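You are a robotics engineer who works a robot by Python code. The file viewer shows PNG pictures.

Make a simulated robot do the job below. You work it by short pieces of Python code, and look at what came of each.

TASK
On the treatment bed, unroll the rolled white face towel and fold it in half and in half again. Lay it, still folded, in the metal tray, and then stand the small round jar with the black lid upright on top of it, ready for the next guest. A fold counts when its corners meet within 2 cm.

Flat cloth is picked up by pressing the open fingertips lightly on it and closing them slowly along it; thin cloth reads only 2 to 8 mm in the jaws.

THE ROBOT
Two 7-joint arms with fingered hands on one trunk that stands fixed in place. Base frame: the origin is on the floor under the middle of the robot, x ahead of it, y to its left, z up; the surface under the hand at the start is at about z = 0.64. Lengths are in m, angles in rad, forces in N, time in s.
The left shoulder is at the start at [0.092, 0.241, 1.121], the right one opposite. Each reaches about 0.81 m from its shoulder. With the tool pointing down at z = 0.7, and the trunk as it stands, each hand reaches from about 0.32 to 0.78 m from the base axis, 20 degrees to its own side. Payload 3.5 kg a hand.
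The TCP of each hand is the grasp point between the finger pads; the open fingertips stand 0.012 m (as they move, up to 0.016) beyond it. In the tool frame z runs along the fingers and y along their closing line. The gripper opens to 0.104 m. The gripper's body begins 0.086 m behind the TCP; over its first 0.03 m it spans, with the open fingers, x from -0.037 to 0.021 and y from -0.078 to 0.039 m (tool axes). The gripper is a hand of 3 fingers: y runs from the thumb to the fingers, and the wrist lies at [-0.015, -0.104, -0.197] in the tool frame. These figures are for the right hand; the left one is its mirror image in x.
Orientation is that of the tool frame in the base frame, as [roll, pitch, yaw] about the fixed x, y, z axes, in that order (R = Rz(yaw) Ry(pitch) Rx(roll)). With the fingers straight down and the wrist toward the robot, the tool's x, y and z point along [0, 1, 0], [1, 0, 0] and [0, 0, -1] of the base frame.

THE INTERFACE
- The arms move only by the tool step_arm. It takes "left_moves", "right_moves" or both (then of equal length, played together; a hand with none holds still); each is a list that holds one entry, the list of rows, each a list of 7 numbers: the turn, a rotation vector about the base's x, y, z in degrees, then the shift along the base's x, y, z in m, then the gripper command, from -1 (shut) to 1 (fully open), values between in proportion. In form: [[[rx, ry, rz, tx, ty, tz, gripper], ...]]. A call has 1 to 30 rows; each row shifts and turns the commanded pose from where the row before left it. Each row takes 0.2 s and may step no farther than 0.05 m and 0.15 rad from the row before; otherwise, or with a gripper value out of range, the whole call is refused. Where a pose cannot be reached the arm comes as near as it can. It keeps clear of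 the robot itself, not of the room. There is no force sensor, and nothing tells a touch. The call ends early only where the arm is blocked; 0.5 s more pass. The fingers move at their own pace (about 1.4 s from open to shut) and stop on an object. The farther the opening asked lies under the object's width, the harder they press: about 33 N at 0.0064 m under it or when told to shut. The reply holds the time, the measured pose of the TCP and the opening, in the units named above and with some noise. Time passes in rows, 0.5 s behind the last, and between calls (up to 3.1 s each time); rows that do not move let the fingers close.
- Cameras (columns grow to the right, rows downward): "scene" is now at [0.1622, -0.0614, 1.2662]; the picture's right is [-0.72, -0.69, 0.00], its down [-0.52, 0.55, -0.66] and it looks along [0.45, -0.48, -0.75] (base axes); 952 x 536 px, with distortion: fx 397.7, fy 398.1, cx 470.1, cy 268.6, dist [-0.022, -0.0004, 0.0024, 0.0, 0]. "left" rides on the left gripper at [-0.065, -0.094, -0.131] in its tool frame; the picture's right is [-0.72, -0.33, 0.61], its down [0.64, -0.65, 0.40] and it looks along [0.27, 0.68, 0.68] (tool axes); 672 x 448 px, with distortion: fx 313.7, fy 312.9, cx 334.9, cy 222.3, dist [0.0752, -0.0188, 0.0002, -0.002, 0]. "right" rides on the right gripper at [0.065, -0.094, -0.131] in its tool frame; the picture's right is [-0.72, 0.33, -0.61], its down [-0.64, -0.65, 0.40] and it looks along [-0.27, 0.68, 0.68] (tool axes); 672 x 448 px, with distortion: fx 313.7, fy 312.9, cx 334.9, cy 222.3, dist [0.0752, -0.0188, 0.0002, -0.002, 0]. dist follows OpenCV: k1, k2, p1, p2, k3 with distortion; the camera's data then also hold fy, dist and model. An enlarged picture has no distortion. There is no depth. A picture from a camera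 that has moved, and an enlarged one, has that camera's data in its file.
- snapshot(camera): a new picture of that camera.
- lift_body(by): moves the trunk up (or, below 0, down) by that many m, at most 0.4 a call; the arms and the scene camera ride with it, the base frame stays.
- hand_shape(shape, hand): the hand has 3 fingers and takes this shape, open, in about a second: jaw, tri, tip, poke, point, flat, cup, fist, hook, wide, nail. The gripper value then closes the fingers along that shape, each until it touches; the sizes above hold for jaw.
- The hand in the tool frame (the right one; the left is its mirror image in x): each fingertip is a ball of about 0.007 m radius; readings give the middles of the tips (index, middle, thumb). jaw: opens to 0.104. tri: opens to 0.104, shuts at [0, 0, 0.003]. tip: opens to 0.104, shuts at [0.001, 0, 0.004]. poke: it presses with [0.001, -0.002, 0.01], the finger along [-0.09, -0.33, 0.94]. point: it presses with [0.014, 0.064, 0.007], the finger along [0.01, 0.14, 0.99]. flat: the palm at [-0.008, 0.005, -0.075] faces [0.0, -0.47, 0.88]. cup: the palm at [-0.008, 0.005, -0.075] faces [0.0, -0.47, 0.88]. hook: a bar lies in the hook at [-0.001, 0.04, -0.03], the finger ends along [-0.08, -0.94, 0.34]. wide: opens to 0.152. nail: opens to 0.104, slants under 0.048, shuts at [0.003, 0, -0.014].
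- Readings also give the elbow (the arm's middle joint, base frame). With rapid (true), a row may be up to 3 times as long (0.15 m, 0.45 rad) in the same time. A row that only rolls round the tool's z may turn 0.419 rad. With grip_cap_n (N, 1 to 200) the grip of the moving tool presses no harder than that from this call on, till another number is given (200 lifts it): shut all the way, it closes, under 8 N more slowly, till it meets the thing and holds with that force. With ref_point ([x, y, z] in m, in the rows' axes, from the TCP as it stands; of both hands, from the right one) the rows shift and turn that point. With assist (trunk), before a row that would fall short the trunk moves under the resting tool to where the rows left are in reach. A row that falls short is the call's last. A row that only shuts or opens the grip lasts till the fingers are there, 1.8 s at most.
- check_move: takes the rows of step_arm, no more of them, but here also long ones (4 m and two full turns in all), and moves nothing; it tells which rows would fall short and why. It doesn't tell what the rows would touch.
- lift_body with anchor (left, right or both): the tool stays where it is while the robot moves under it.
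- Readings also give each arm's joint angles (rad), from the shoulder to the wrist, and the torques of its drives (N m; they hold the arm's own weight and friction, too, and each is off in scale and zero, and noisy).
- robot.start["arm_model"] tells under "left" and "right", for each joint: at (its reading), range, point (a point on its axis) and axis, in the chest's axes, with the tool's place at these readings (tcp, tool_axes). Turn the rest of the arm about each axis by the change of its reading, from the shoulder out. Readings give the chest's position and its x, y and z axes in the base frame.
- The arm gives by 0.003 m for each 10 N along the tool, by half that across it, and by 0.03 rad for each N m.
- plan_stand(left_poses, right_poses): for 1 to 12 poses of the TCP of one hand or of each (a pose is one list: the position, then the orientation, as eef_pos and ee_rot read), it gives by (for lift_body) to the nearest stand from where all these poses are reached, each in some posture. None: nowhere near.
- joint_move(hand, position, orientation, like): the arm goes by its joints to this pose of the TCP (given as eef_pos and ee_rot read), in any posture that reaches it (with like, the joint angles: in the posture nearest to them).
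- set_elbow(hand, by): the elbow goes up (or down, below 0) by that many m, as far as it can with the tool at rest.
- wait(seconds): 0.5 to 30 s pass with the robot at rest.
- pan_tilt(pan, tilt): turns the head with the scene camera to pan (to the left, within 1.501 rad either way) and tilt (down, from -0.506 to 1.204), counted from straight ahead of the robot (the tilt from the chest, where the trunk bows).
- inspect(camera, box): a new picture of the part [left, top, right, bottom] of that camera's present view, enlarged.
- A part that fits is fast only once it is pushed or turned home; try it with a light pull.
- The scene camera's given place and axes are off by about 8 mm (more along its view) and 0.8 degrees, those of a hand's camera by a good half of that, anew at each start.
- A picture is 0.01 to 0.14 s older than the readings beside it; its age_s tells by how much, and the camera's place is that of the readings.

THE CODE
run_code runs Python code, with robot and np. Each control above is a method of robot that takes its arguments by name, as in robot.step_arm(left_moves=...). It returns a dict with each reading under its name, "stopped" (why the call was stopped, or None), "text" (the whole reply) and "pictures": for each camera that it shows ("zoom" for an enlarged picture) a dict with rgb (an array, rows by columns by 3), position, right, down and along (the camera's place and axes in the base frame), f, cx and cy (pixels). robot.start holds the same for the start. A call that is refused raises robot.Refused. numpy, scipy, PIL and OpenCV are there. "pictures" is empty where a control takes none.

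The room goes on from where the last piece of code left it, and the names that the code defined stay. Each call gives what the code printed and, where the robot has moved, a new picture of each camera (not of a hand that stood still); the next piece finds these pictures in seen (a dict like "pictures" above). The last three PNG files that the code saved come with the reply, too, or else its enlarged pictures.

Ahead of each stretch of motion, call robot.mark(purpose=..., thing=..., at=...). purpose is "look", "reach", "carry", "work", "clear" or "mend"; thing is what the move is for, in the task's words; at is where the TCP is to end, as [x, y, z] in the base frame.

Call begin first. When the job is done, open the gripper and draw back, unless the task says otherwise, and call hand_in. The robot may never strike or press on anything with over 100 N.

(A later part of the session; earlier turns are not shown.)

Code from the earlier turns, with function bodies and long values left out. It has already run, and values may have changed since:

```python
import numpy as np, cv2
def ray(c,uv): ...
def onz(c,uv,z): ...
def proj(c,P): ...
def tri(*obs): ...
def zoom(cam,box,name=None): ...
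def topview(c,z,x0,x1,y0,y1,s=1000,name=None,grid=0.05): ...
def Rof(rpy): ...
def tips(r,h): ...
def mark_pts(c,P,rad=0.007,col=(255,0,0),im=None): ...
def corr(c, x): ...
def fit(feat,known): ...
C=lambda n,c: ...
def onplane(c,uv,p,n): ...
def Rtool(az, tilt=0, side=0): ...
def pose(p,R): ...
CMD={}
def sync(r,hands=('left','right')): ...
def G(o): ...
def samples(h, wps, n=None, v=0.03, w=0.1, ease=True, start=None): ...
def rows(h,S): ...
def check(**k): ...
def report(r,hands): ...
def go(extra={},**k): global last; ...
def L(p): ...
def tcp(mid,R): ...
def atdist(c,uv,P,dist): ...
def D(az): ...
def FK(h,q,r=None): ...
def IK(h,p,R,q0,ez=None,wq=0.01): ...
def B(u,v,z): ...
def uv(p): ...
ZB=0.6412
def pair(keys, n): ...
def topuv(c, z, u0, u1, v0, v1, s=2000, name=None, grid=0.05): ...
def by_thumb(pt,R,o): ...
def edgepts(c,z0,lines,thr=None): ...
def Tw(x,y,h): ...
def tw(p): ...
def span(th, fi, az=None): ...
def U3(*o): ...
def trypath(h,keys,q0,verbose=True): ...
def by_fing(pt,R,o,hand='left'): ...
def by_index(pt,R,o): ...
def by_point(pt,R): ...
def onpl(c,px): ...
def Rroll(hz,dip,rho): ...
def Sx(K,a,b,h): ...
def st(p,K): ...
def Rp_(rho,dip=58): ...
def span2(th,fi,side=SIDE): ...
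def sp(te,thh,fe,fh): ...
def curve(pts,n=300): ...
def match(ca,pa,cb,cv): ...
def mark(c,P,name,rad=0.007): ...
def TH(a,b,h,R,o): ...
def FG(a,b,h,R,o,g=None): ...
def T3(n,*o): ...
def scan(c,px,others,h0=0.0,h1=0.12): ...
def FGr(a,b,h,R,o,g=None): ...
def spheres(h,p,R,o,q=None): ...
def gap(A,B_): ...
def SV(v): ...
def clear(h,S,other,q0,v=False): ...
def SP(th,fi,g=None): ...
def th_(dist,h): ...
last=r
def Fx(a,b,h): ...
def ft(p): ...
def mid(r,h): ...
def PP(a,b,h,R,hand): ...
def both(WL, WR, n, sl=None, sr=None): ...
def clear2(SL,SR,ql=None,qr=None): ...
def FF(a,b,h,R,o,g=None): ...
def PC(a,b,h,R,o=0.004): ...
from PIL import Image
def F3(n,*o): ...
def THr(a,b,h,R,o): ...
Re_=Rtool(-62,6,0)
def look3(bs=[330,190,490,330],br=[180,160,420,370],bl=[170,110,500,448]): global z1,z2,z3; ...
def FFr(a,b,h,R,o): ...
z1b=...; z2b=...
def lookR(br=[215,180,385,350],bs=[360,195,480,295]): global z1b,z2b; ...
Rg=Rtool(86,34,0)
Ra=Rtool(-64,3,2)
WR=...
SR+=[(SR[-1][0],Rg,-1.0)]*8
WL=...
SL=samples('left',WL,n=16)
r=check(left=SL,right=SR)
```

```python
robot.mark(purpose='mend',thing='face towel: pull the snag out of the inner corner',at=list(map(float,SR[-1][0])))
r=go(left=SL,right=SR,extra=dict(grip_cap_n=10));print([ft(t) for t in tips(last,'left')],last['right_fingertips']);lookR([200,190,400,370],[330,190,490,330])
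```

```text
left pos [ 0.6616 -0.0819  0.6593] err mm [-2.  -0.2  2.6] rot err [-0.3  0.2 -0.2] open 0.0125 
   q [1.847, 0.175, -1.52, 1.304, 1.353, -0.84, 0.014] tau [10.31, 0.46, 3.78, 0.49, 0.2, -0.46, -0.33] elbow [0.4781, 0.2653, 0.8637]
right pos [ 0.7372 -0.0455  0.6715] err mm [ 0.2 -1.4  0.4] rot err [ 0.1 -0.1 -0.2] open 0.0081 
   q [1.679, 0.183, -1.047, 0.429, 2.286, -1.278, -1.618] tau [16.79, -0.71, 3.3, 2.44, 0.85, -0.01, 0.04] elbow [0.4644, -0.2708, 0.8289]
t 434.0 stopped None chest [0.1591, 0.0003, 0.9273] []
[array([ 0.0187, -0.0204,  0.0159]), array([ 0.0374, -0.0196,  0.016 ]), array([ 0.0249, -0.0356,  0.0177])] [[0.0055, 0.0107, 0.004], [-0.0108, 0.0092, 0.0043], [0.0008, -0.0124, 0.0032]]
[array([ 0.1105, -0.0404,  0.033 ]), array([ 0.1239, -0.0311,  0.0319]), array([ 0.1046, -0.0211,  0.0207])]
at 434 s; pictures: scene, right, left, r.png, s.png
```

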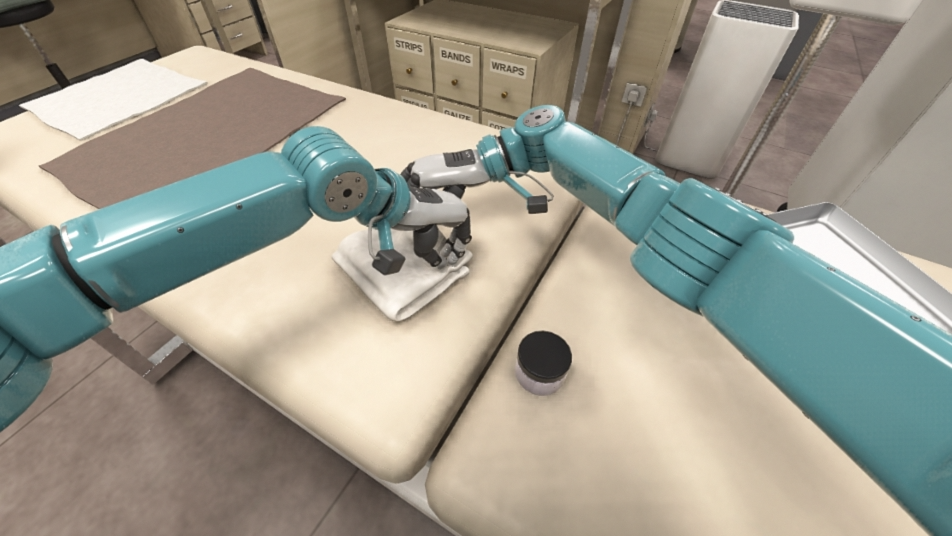

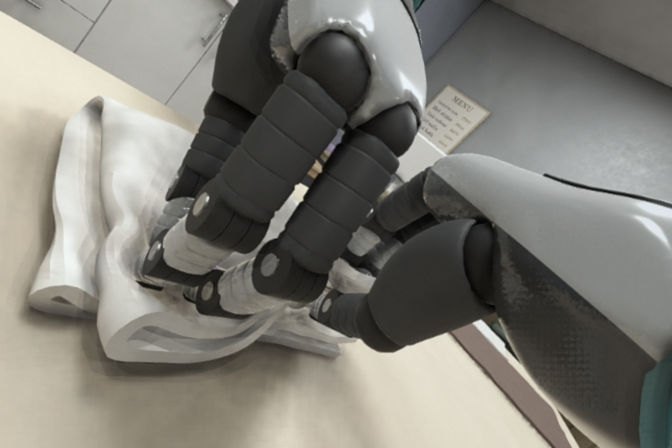

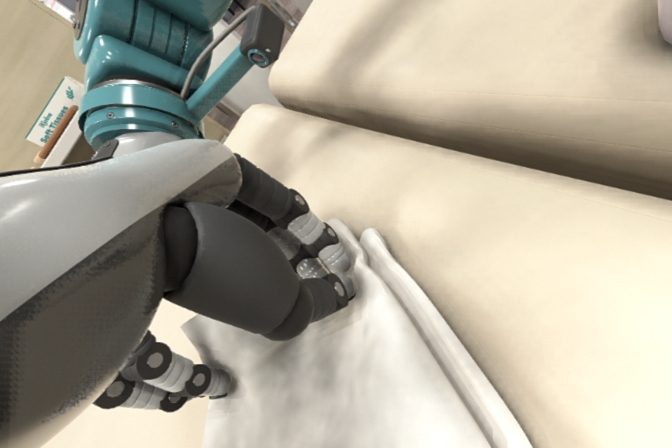

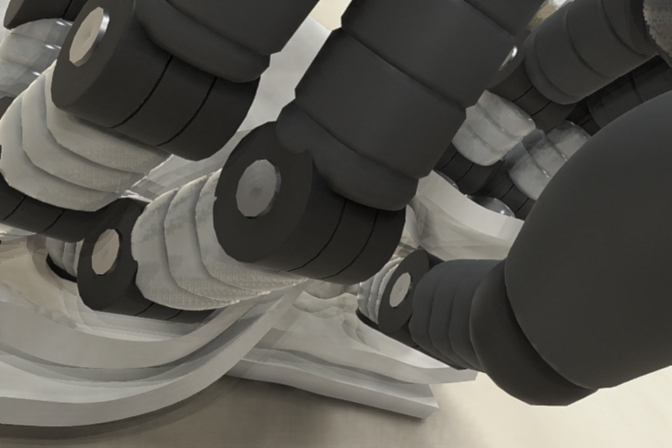

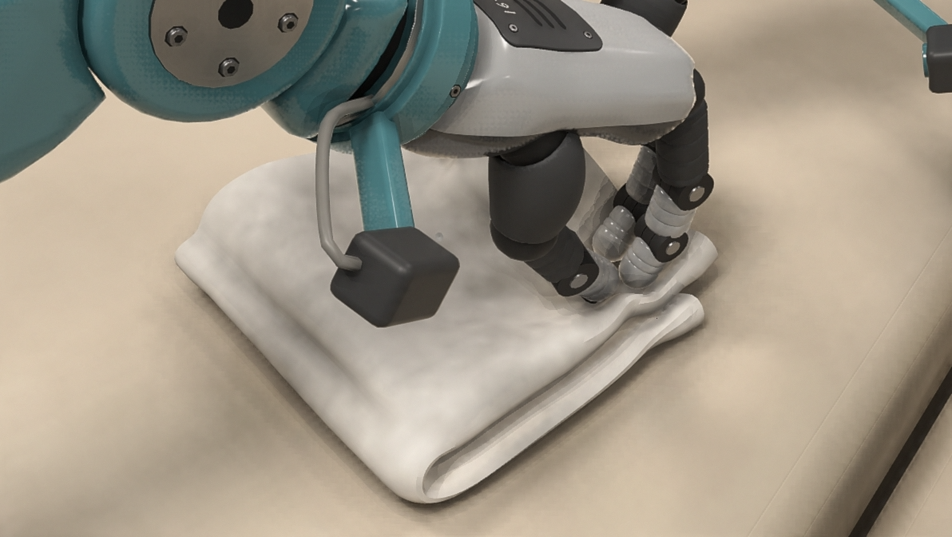

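```python
SR=samples('right',[PP(0.129,-0.031,0.028,Rtool(80,33,0),'right')],n=8)
SL=samples('left',[FF(0.027,-0.018,0.0075,Ra,0.011)],n=4);SL+=[SL[-1]]*4
robot.mark(purpose='mend',thing='face towel: pull the snag out of the inner corner',at=list(map(float,SR[-1][0])))
clear2(SL,SR)
r=check(left=SL,right=SR)
if 'every row' in r['text']:
    r=go(left=SL,right=SR);print([ft(t) for t in tips(last,'left')],last['right_fingertips']);lookR([220,220,400,380],[330,190,490,330]);z3=C('left',zoom('left',[120,200,420,448],'l.png'))
```

```text
right q [ 1.66  0.22 -1.06  0.55  2.26 -1.12 -1.51] err 0.0000 jar 0.112 low 0.062
gap other 0.015 at row 0 spheres (19, 31) jar 0.127 low 0.086 q end [ 1.84  0.17 -1.53  1.29  1.34 -0.83  0.01] err 0.0000
every row is in reach
left fingertips at the last pose, as now bent (base frame): [[0.658, -0.093, 0.65], [0.674, -0.086, 0.65], [0.656, -0.077, 0.652]]
right fingertips at the last pose, as now bent (base frame): [[0.75, -0.026, 0.675], [0.767, -0.029, 0.675], [0.752, -0.046, 0.663]]
left pos [ 0.6622 -0.0823  0.6607] err mm [-0.5 -0.1  7. ] rot err [-0.3 -0.1 -0.1] open 0.0074 
   q [1.845, 0.173, -1.52, 1.302, 1.347, -0.838, 0.014] tau [7.78, -0.95, 2.16, 1.49, 0.91, -0.69, -0.2] elbow [0.4781, 0.2634, 0.8652]
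right pos [ 0.7514 -0.039   0.6727] err mm [-1.5 -3.   0.6] rot err [0.2 0.3 0.3] open 0.0082 
   q [1.656, 0.22, -1.052, 0.555, 2.251, -1.131, -1.508] tau [18.41, -0.97, 4.81, 2.89, 1.22, 1.35, -0.04] elbow [0.4612, -0.2784, 0.8239]
t 435.8 stopped None chest [0.1588, 0.0001, 0.9273] []
[array([ 0.0202, -0.0202,  0.0165]), array([ 0.0372, -0.0194,  0.0173]), array([ 0.0276, -0.0366,  0.0169])] [[0.0061, 0.0083, 0.003], [-0.0102, 0.0101, 0.0032], [0.0003, -0.0126, 0.0032]]
[array([ 0.1253, -0.038 ,  0.0336]), array([ 0.1394, -0.0296,  0.0343]), array([ 0.1196, -0.0205,  0.0219])]
at 436 s; pictures: scene, right, left, r.png, s.png, l.png
```

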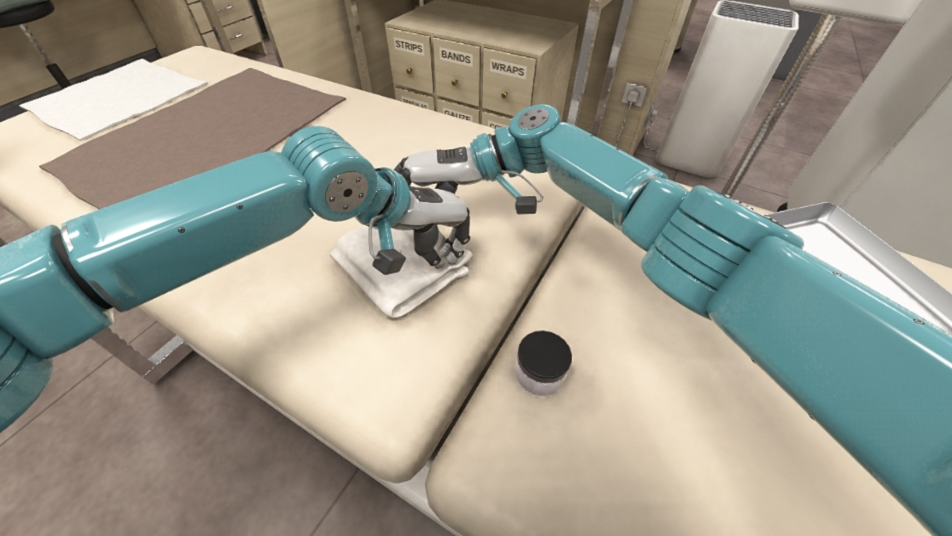

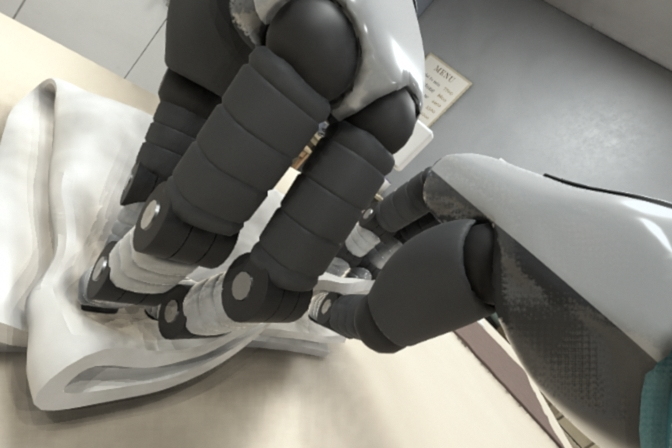

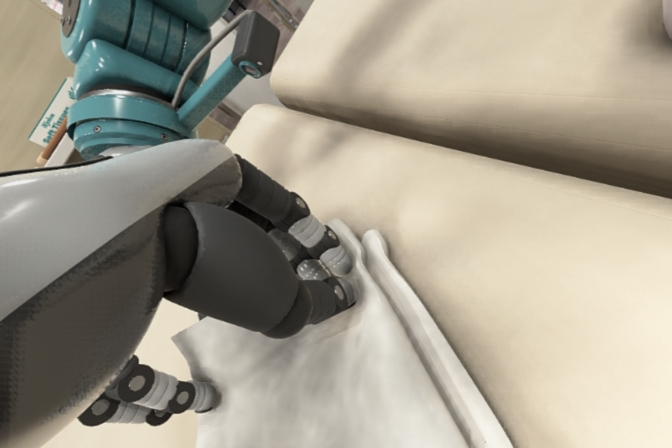

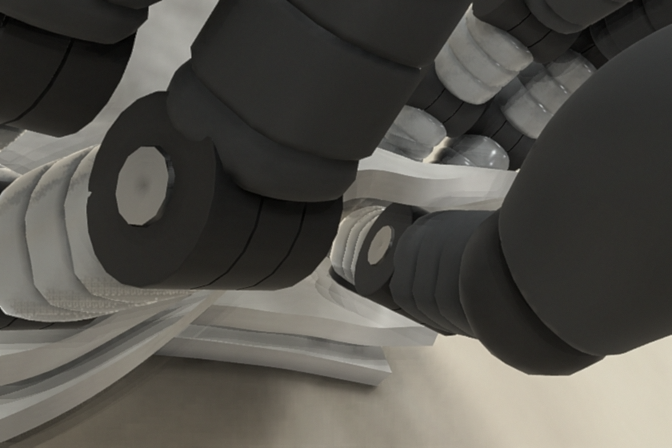

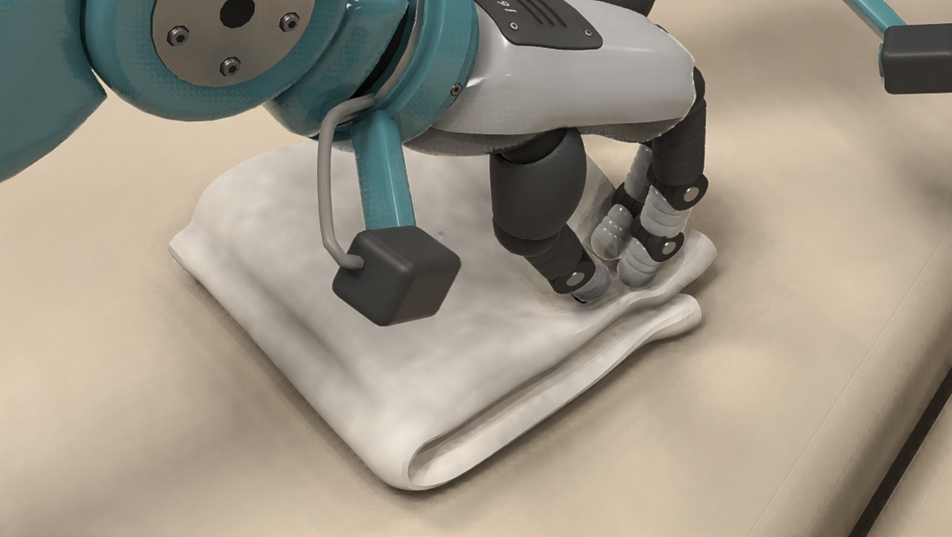

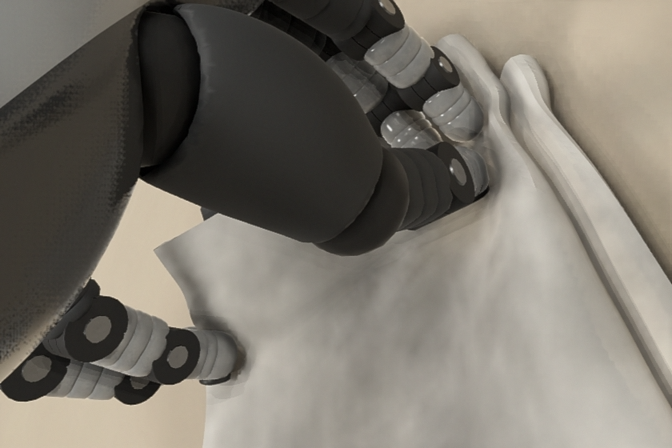

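```python
SR=samples('right',[PP(0.138,-0.031,0.028,Rtool(78,33,0),'right')],n=6)
robot.mark(purpose='mend',thing='face towel: pull the snag out of the inner corner',at=list(map(float,SR[-1][0])))
r=check(right=SR)
if 'every row' in r['text']:
    r=go(right=SR);print([ft(t) for t in tips(last,'left')],last['right_fingertips'],last['left_joint torques']);lookR([220,220,400,380],[330,190,490,330]);z3=C('left',zoom('left',[120,200,420,448],'l.png'))
```

```text
every row is in reach
right fingertips at the last pose, as now bent (base frame): [[0.758, -0.024, 0.674], [0.774, -0.026, 0.675], [0.759, -0.043, 0.663]]
right pos [ 0.7593 -0.0353  0.6711] err mm [-1.6 -3.4 -1. ] rot err [0.1 0.3 0.4] open 0.0081 
   q [1.66, 0.202, -1.047, 0.531, 2.244, -1.103, -1.504] tau [19.65, -1.59, 5.51, 3.26, 1.48, 2.01, -0.13] elbow [0.4653, -0.276, 0.8239]
t 437.1 stopped None chest [0.1589, 0.0003, 0.9273] []
[array([ 0.0221, -0.0201,  0.0159]), array([ 0.0391, -0.0194,  0.0168]), array([ 0.0303, -0.0372,  0.017 ])] [[0.0061, 0.0083, 0.003], [-0.0099, 0.0079, 0.0033], [0.0023, -0.0141, 0.0027]] [7.11, -2.53, 2.18, 2.74, 1.7, -0.65, -0.05]
[array([ 0.1344, -0.0378,  0.0319]), array([ 0.1469, -0.0277,  0.0314]), array([ 0.1256, -0.0205,  0.02  ])]
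at 438 s; pictures: scene, right, r.png, s.png, l.png
```

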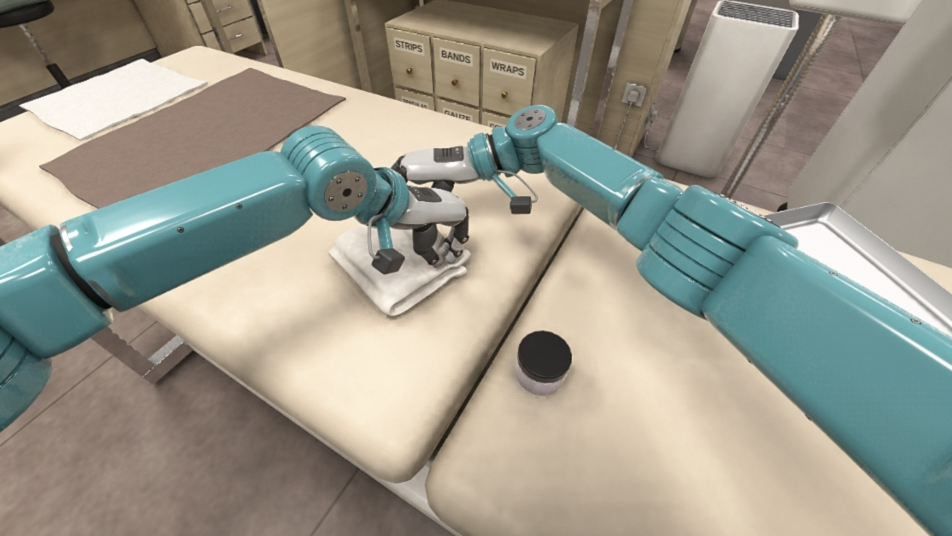

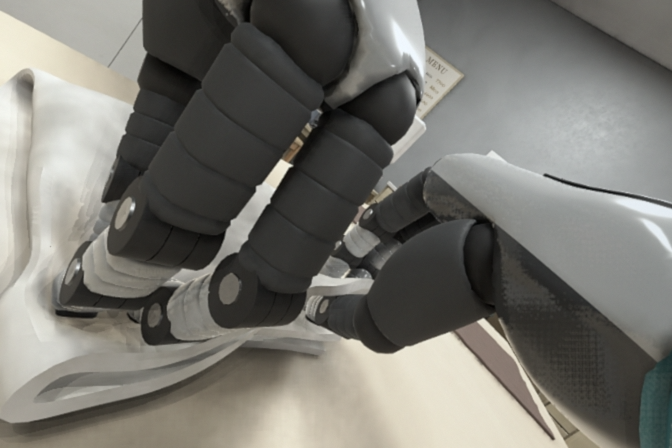

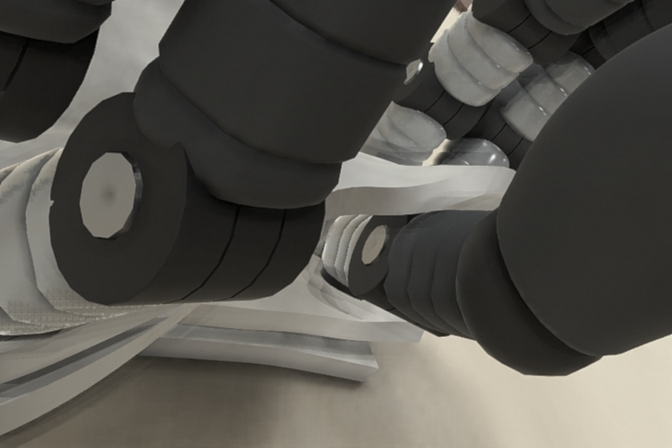

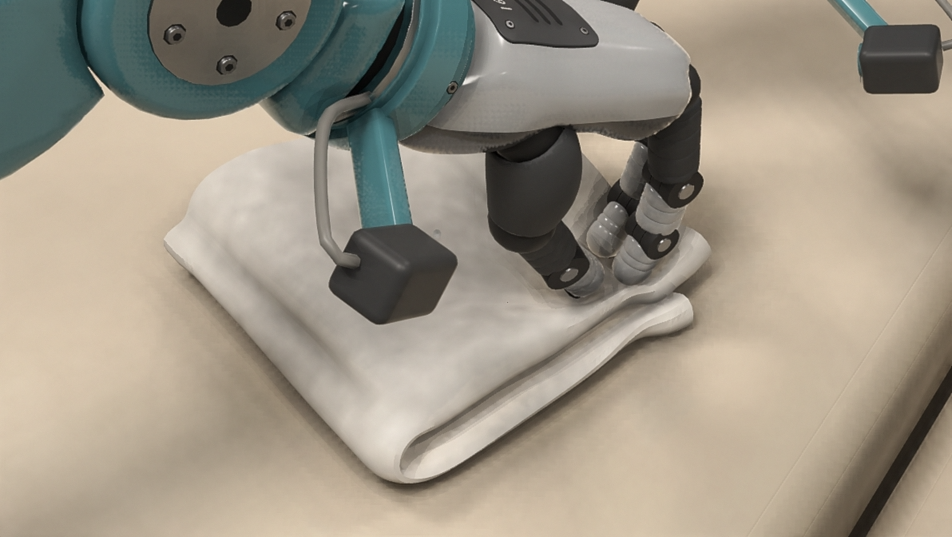

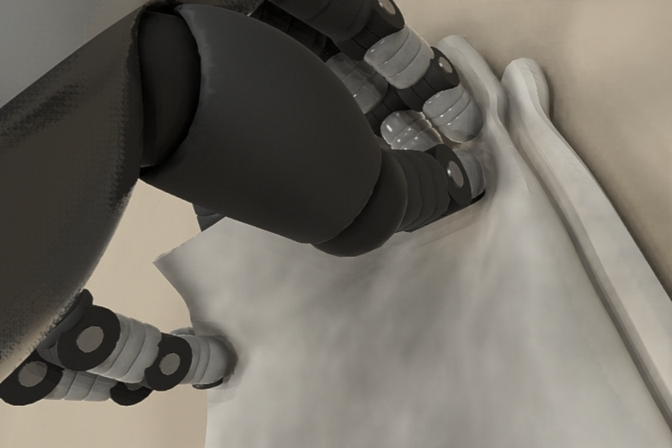

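```python
zk=C('right',zoom('right',[235,280,345,365],'r0.png'))
mark(zk,[Fx(0.085,-0.03,0.018),Fx(0.08,-0.03,0.025)],'r.png',0.005)
zs_=C('scene',zoom('scene',[385,215,445,265],'s.png'))
```

```text
at 438 s; pictures: r0.png, r.png, s.png
```

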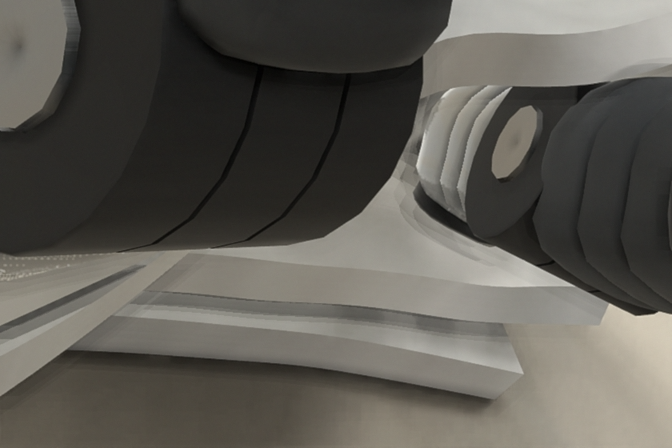

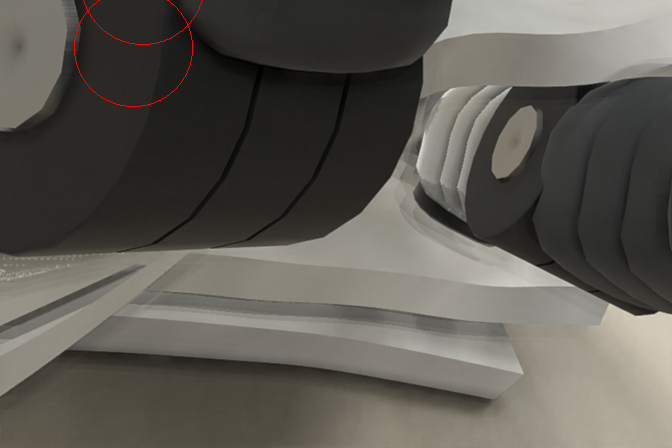

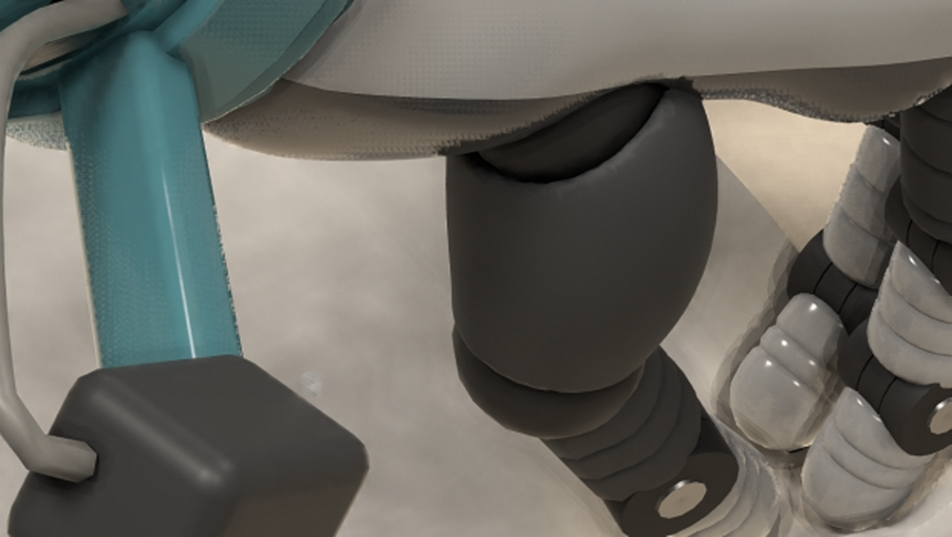

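```python
SR=samples('right',[PP(0.145,-0.031,0.028,Rtool(77,33,0),'right')],n=5)
robot.mark(purpose='mend',thing='face towel: pull the snag out of the inner corner',at=list(map(float,SR[-1][0])))
r=check(right=SR)
if 'every row' in r['text']:
    r=go(right=SR,extra=dict(grip_cap_n=12));print([ft(t) for t in tips(last,'left')],last['right_fingertips'],last['left_joint torques']);lookR([220,220,400,380],[330,190,490,330]);z3=C('left',zoom('left',[120,200,420,448],'l.png'))
```

```text
every row is in reach
right fingertips at the last pose, as now bent (base frame): [[0.764, -0.021, 0.674], [0.78, -0.025, 0.674], [0.764, -0.04, 0.662]]
right pos [ 0.7648 -0.0324  0.6708] err mm [-2.3 -3.6 -1.3] rot err [-0.3  0.1  0.4] open 0.0077 
   q [1.676, 0.171, -1.044, 0.473, 2.238, -1.103, -1.517] tau [20.57, -1.92, 5.63, 3.43, 1.8, 2.41, -0.17] elbow [0.4657, -0.2665, 0.8292]
t 439.4 stopped None chest [0.1589, 0.0003, 0.9273] []
[array([ 0.023 , -0.0196,  0.0151]), array([ 0.04  , -0.0188,  0.0162]), array([ 0.0312, -0.0367,  0.0163])] [[0.0057, 0.0068, 0.0036], [-0.0106, 0.0063, 0.0022], [0.0027, -0.0141, 0.0028]] [6.44, -3.95, 2.22, 3.94, 2.3, -0.67, 0.06]
[array([ 0.1406, -0.0369,  0.0302]), array([ 0.1524, -0.0256,  0.0311]), array([ 0.1314, -0.021 ,  0.0196])]
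at 439 s; pictures: scene, right, r.png, s.png, l.png
```

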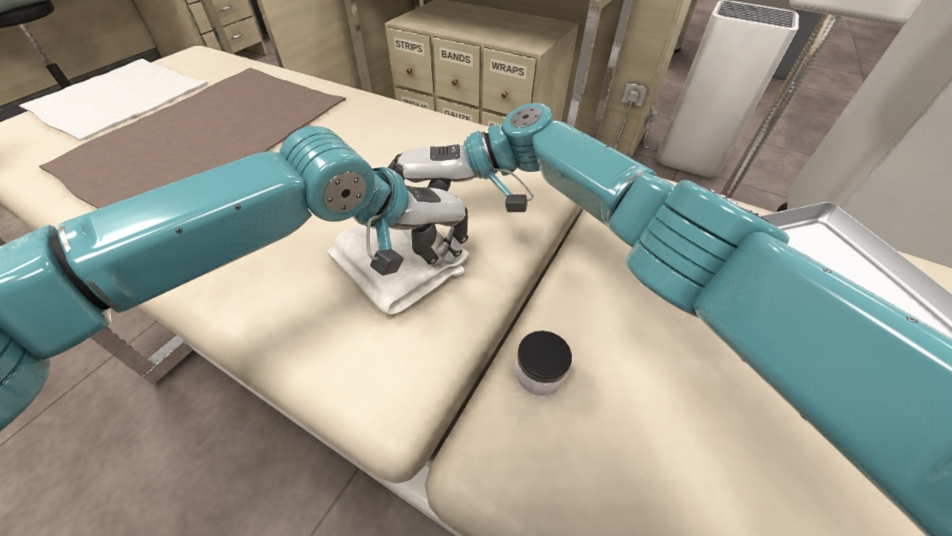

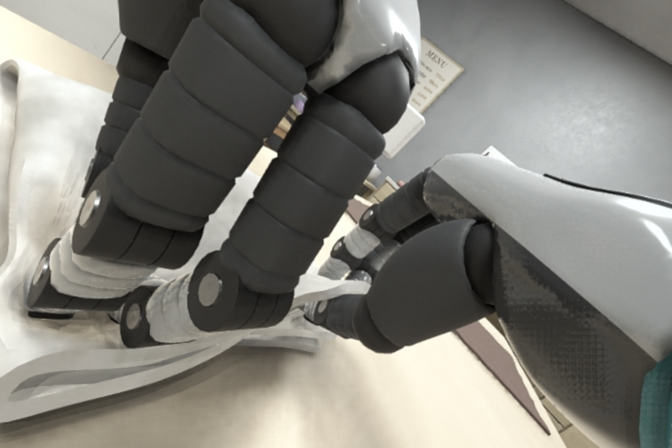

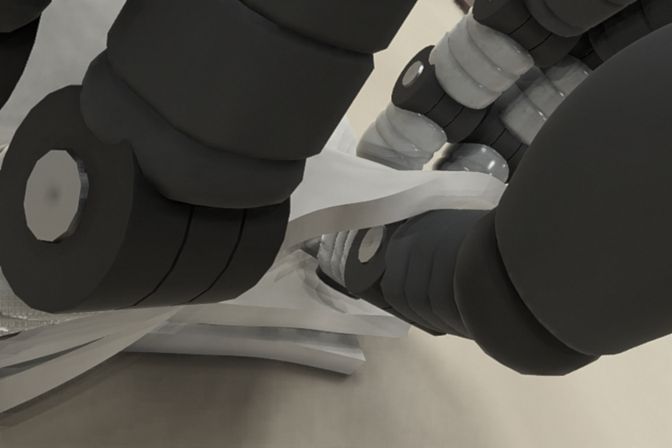

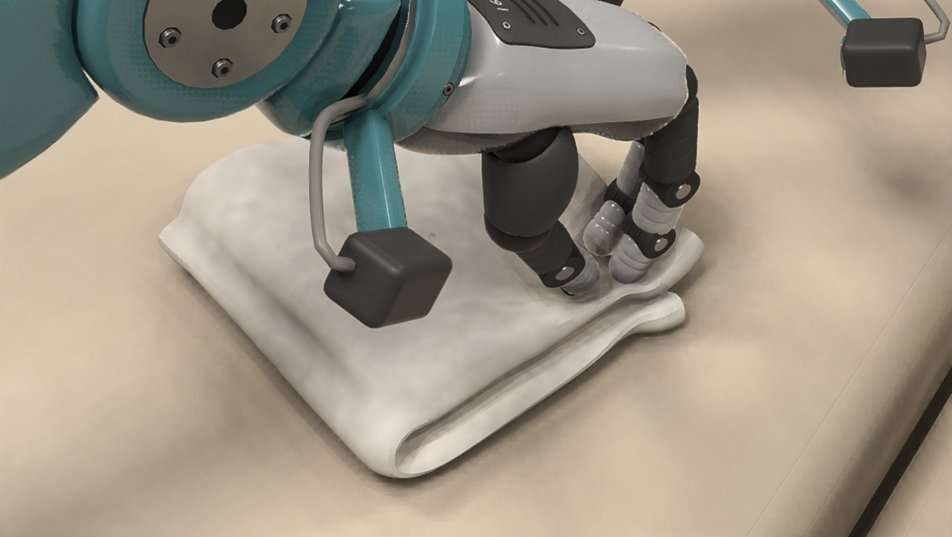

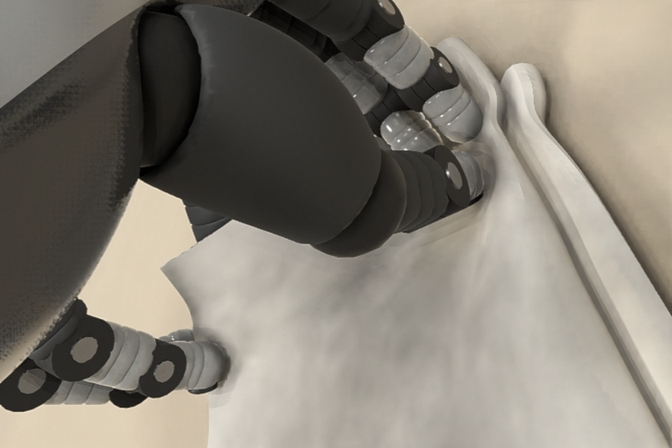

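```python
SR=samples('right',[PP(0.121,-0.031,0.030,Rtool(82,33,0),'right')],n=6)
SL=[CMD['left']]*5+samples('left',[FF(0.027,-0.020,0.030,Ra,0.013),FF(0.026,-0.05,0.052,Rtool(-63,4,1),0.025),FF(0.026,-0.092,0.045,Re_,0.04)],n=10)
SR+=[SR[-1]]*(len(SL)-len(SR))
robot.mark(purpose='mend',thing='face towel: ease the pull on the inner corner',at=list(map(float,SR[-1][0])))
clear2(SL,SR)
r=check(left=SL,right=SR)
if 'every row' in r['text']:
    r=go(left=SL,right=SR,extra=dict(grip_cap_n=9));print([ft(t) for t in tips(last,'left')],last['right_fingertips']);lookR([220,220,380,380],[330,180,490,330])
```

```text
right q [ 1.66  0.23 -1.05  0.56  2.25 -1.16 -1.52] err 0.0000 jar 0.108 low 0.066
gap other 0.015 at row 0 spheres (8, 38) jar 0.127 low 0.086 q end [ 1.86  0.51 -1.49  1.72  1.31 -0.85  0.16] err 0.0000
every row is in reach
left fingertips at the last pose, as now bent (base frame): [[0.617, -0.014, 0.685], [0.633, -0.007, 0.685], [0.618, 0.005, 0.685]]
right fingertips at the last pose, as now bent (base frame): [[0.742, -0.033, 0.676], [0.759, -0.037, 0.676], [0.743, -0.051, 0.664]]
left pos [ 0.6176 -0.0024  0.6899] err mm [-3.9  1.4  0.8] rot err [-0.2  0.2 -0.6] open 0.0387 
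   q [1.868, 0.52, -1.506, 1.74, 1.316, -0.831, 0.168] tau [12.51, 0.86, 8.17, 0.77, 0.22, 0.79, -0.32] elbow [0.4513, 0.3635, 0.8767]
right pos [ 0.7471 -0.0414  0.6741] err mm [ 1.3 -1.8 -0. ] rot err [-0.   0.2 -0.1] open 0.0056 
   q [1.656, 0.229, -1.035, 0.565, 2.234, -1.162, -1.51] tau [16.83, -0.26, 3.75, 2.68, 0.81, 0.02, 0.07] elbow [0.4617, -0.2858, 0.823]
t 442.9 stopped None chest [0.1601, 0.0007, 0.9272] []
[array([ 0.0165, -0.0924,  0.0479]), array([ 0.033 , -0.0929,  0.0476]), array([ 0.0215, -0.148 ,  0.0428])] [[0.006, 0.0095, 0.0043], [-0.0114, 0.0061, 0.0034], [0.0034, -0.0118, 0.003]]
[array([ 0.1212, -0.0391,  0.0345]), array([ 0.1335, -0.0265,  0.0333]), array([ 0.1127, -0.0224,  0.024 ])]
at 443 s; pictures: scene, right, left, r.png, s.png
```

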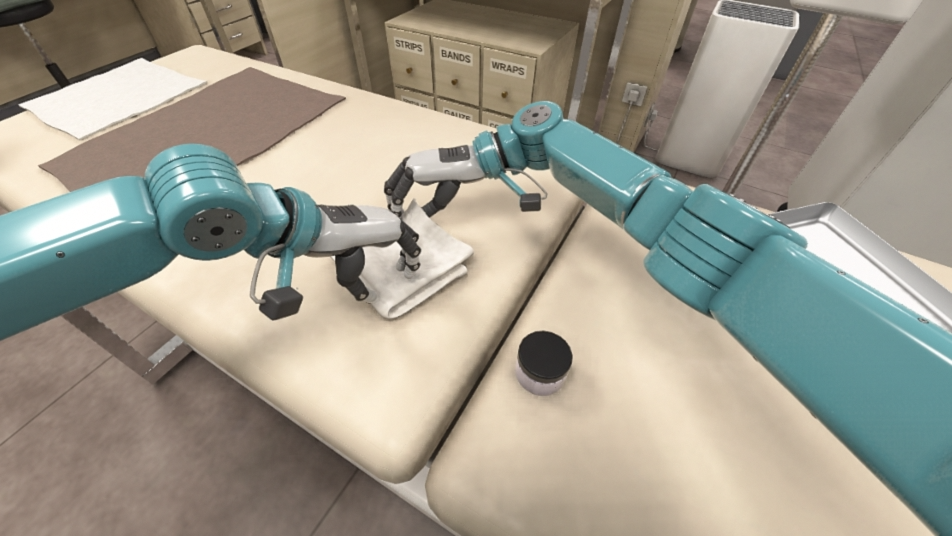

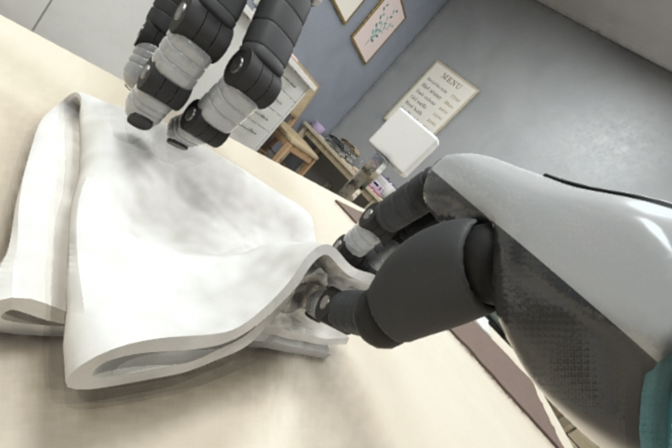

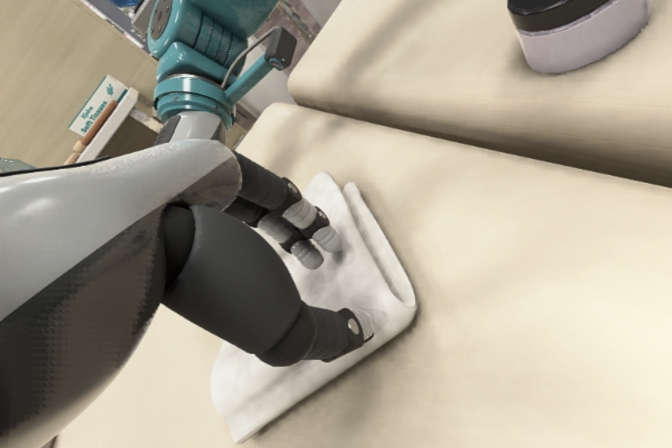

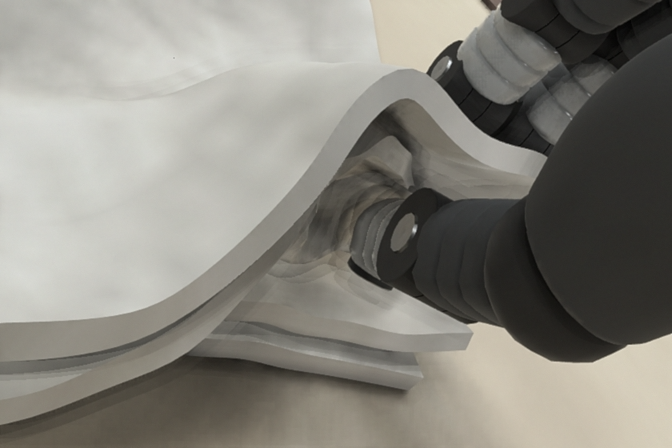

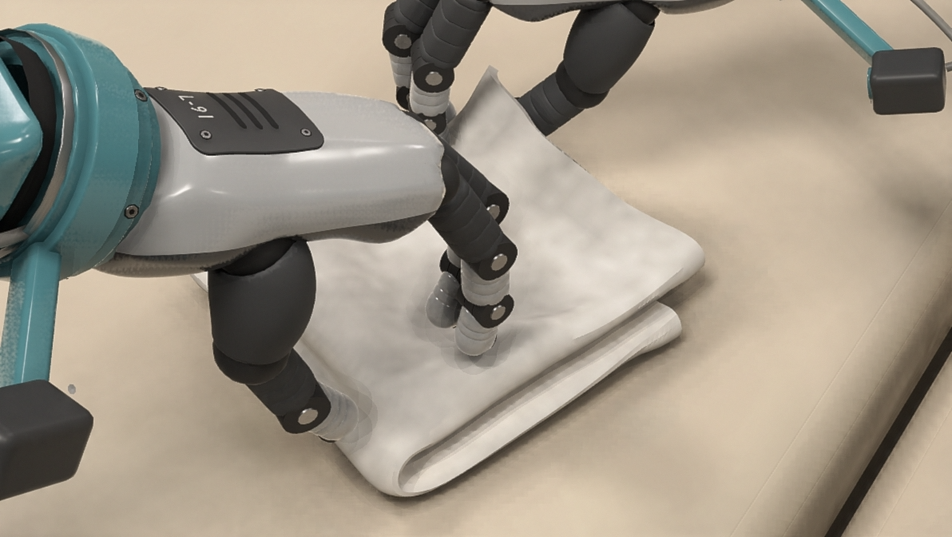

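```python
zk=C('right',zoom('right',[265,250,355,340],'r0.png'))
im=zk['rgb'].astype(float).mean(2);lo,hi=np.percentile(im,[15,85]);Image.fromarray(np.clip((im-lo)/(hi-lo)*255,0,255).astype(np.uint8)).resize((1008,672),Image.BICUBIC).save('r.png')
zr=C('right',seen['right']);zl=C('left',seen['left'])
F3('Uflap',(z1b,(700,255)),(zr,(70,378)),(zl,(325,173)))
F3('Ulow',(z1b,(678,325)),(zl,(351,184)))
F3('closed',(z1b,(405,490)),(zl,(414,308)))
print('K3',ft(onz(z2b,(470,340),ZB+0.015)),'K1',ft(onz(z2b,(418,383),ZB+0.003)))
```

```text
Uflap [0.0116 0.0121 0.0186] [0.001, 0.0034, 0.0025]
Ulow [ 0.0002 -0.011   0.0067] [0.0014, 0.0014]
closed [ 0.0071 -0.1347  0.0014] [0.0009, 0.0009]
K3 [ 0.1404 -0.0063  0.015 ] K1 [ 0.1349 -0.0044  0.003 ]
at 443 s; pictures: r0.png, r.png
```

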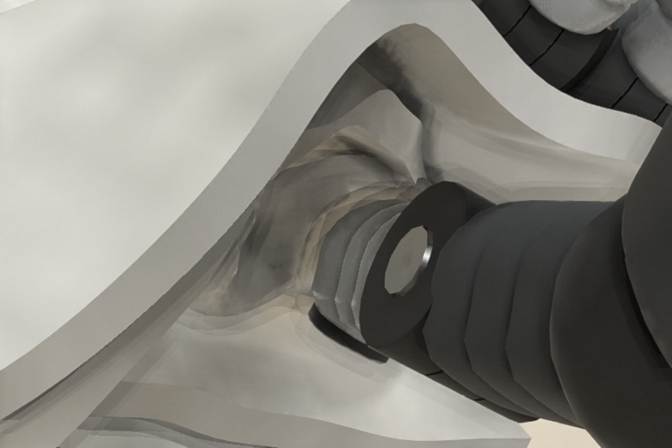

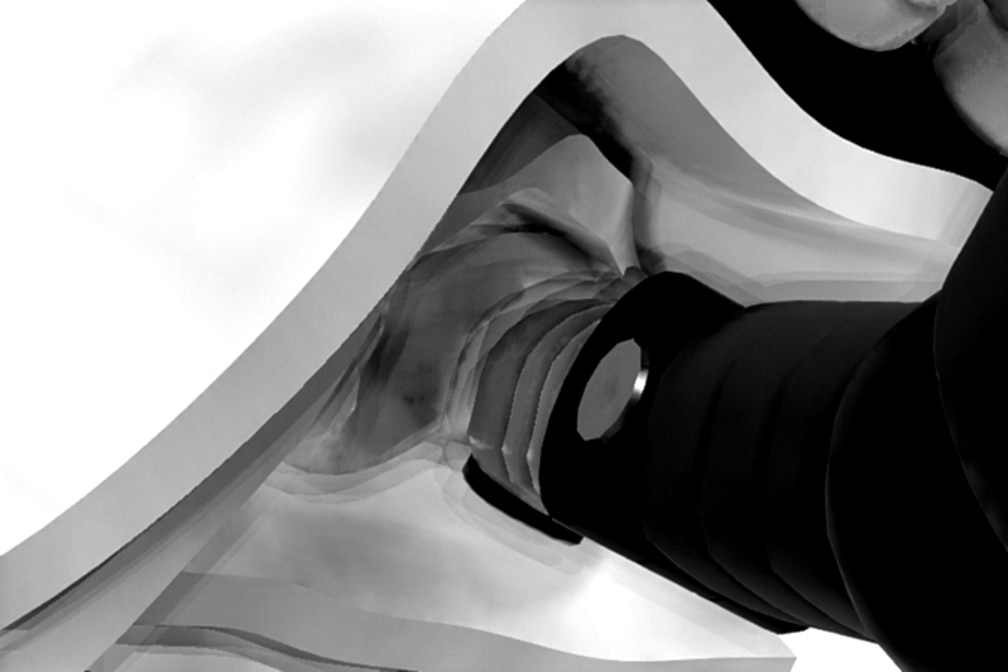

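```python
Rg2=Rtool(82,33,0)
SR=samples('right',[(CMD['right'][0],Rg2,G(0.008)),THr(0.111,-0.018,0.025,Rg2,0.030),THr(0.103,0.004,0.026,Rg2,0.060),THr(0.085,0.04,0.032,Rtool(80,32,0),0.066),THr(0.07,0.066,0.036,Rtool(78,28,0),0.055)],n=14)
robot.mark(purpose='clear',thing='face towel: open corner',at=list(map(float,SR[-1][0])))
clear2([CMD['left']]*len(SR),SR)
print([ft(p+R@np.array([-0.0025,(g+1)*0.026+0.007,0.004])) for p,R,g in SR[::2]+[SR[-1]]])
r=check(right=SR)
if 'every row' in r['text']:
    r=go(right=SR);lookR([225,130,385,290],[330,180,490,330]);zr=C('right',seen['right'])
```

```text
right q [ 1.68  0.44 -1.07  0.76  2.19 -1.16 -1.37] err 0.0000 jar 0.114 low 0.068
gap other 0.060 at row 0 spheres (15, 7) jar 0.146 low 0.122 q end [ 1.87  0.51 -1.51  1.73  1.31 -0.84  0.17] err 0.0000
[array([ 0.127 , -0.0353,  0.0339]), array([ 0.1327, -0.0461,  0.0445]), array([ 0.14  , -0.0463,  0.0654]), array([ 0.1345, -0.0311,  0.0706]), array([ 0.1277, -0.015 ,  0.073 ]), array([0.1186, 0.003 , 0.0701]), array([0.1111, 0.0166, 0.0675]), array([0.1099, 0.0185, 0.067 ])]
every row is in reach
right fingertips at the last pose, as now bent (base frame): [[0.746, -0.109, 0.697], [0.762, -0.116, 0.696], [0.745, -0.128, 0.688]]
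right pos [ 0.7494 -0.1205  0.6961] err mm [ 0.1 -2.4  0.6] rot err [ 0.4 -0.   0.2] open 0.0541 
   q [1.691, 0.442, -1.087, 0.756, 2.225, -1.162, -1.379] tau [16.05, 0.71, 4.89, 2.47, 0.82, 0.19, 0.08] elbow [0.449, -0.3485, 0.8336]
t 446.2 stopped None chest [0.1606, 0.0003, 0.9262] []
[array([0.1019, 0.0144, 0.0678]), array([0.1167, 0.0252, 0.0686]), array([0.0687, 0.0671, 0.0351])]
at 446 s; pictures: scene, right, r.png, s.png
```

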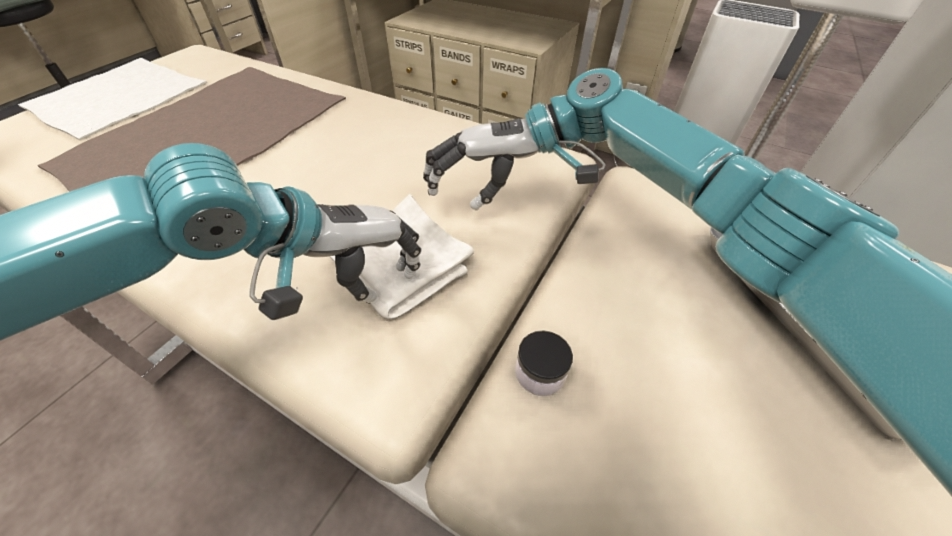

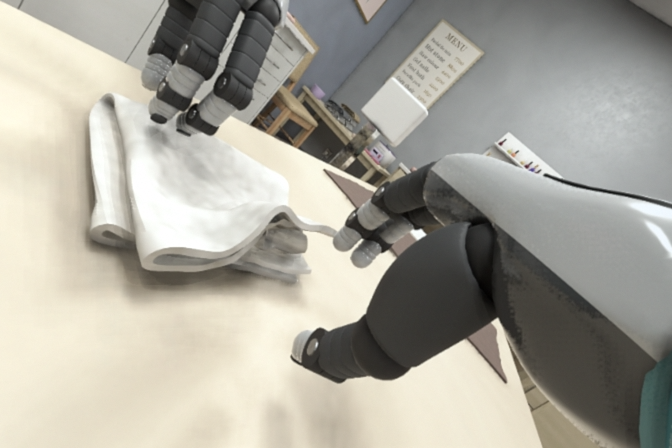

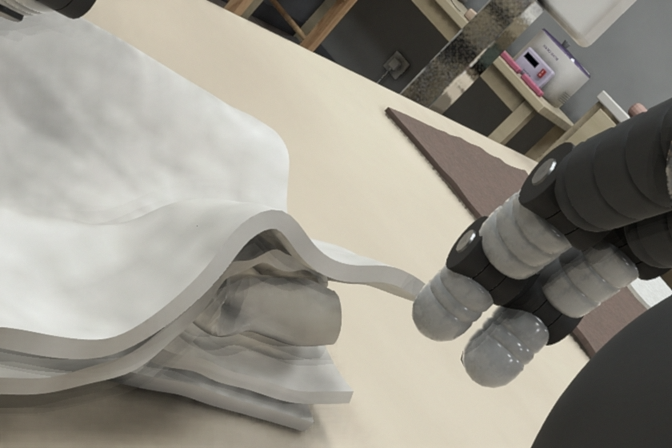

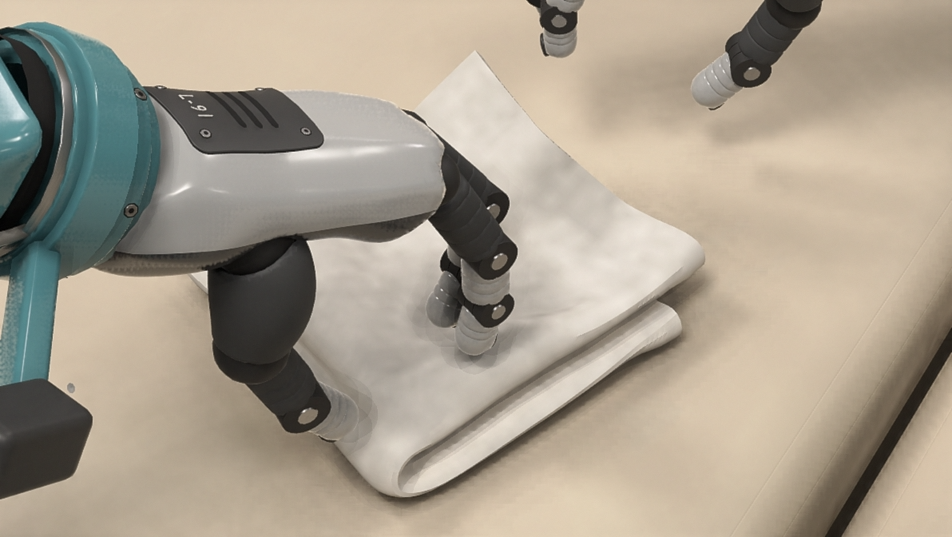

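```python
zk=C('right',zoom('right',[255,195,345,290],'r.png'))
F3('K2',(z2b,(426,291)),(z1b,(476,52)))
for nm,px in [('K4',(326,280)),('bulge',(340,318)),('K3',(351,397)),('K1',(310,424))]:
    print(nm,[ft(onz(z2b,px,ZB+h)) for h in (0.003,0.01,0.015,0.02,0.025,0.03,0.035)])
F3('Uflap',(z1b,(701,255)),(zr,(145,262)))
F3('Ulow',(z1b,(678,325)),(zr,(93,235)))
zKa=zk;zKb=z2b
```

```text
K2 [ 0.1291 -0.0071  0.0595] [0.0006, 0.0006]
K4 [array([ 0.1912, -0.0846,  0.003 ]), array([ 0.1772, -0.0733,  0.01  ]), array([ 0.1673, -0.0653,  0.015 ]), array([ 0.1573, -0.0572,  0.02  ]), array([ 0.1473, -0.0492,  0.025 ]), array([ 0.1373, -0.041 ,  0.03  ]), array([ 0.1273, -0.033 ,  0.035 ])]
bulge [array([ 0.1864, -0.0631,  0.003 ]), array([ 0.1727, -0.053 ,  0.01  ]), array([ 0.1629, -0.0458,  0.015 ]), array([ 0.1531, -0.0386,  0.02  ]), array([ 0.1434, -0.0314,  0.025 ]), array([ 0.1336, -0.0242,  0.03  ]), array([ 0.1238, -0.0169,  0.035 ])]
K3 [array([ 0.1666, -0.022 ,  0.003 ]), array([ 0.154 , -0.0142,  0.01  ]), array([ 0.145 , -0.0087,  0.015 ]), array([ 0.136, -0.003,  0.02 ]), array([0.127 , 0.0025, 0.025 ]), array([0.118 , 0.0081, 0.03  ]), array([0.109 , 0.0137, 0.035 ])]
K1 [array([ 0.1373, -0.0066,  0.003 ]), array([0.1264, 0.0003, 0.01  ]), array([0.1186, 0.0053, 0.015 ]), array([0.1107, 0.0103, 0.02  ]), array([0.1028, 0.0152, 0.025 ]), array([0.095 , 0.0202, 0.03  ]), array([0.0872, 0.0252, 0.035 ])]
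Uflap [0.005  0.0011 0.039 ] [0.0059, 0.0059]
Ulow [-0.0017 -0.02    0.024 ] [0.0093, 0.0093]
at 446 s; pictures: r.png
```

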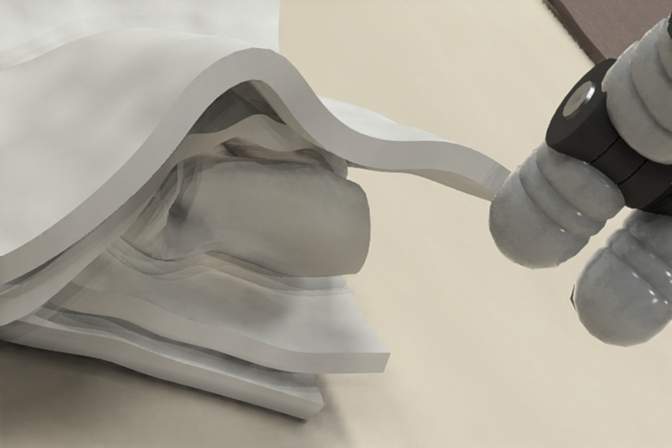

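```python
zr=C('right',seen['right']);zl=C('left',robot.snapshot(camera='left')['pictures']['left'])
F3('Uflap',(z1b,(701,255)),(zr,(145,262)),(zl,(325,173)))
F3('Ulow',(z1b,(678,325)),(zr,(93,235)),(zl,(351,184)))
F3('closed',(z1b,(405,490)),(zl,(414,308)),(zr,(100,100)))
print('flap edge',[ft(onz(z1b,px,ZB+0.014))[:2] for px in [(425,445),(480,405),(540,368),(600,335),(660,297)]])
print('low edge',[ft(onz(z1b,px,ZB+0.005))[:2] for px in [(440,483),(500,443),(560,403),(620,365),(670,340)]])
print('crease',[ft(onz(zl,px,ZB+0.007))[:2] for px in [(238,441),(290,407),(350,364),(400,328)]])
```

```text
Uflap [0.0119 0.0119 0.0187] [0.0002, 0.0023, 0.0021]
Ulow [-0.0013 -0.0116  0.0066] [0.0004, 0.0025, 0.0026]
closed [ 0.0028 -0.1383  0.0098] [0.0022, 0.0022, 0.0008]
flap edge [array([ 0.0107, -0.1211]), array([ 0.0124, -0.0958]), array([ 0.0118, -0.0688]), array([ 0.0096, -0.0418]), array([ 0.0092, -0.012 ])]
low edge [array([-0.0004, -0.1237]), array([-0.0003, -0.0973]), array([-0.0003, -0.0695]), array([-0.0009, -0.0411]), array([-0.0041, -0.0186])]
crease [array([ 0.1572, -0.1411]), array([ 0.1071, -0.1435]), array([ 0.0556, -0.1437]), array([ 0.0173, -0.1436])]
at 446 s; pictures: none, as the robot has not moved
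```

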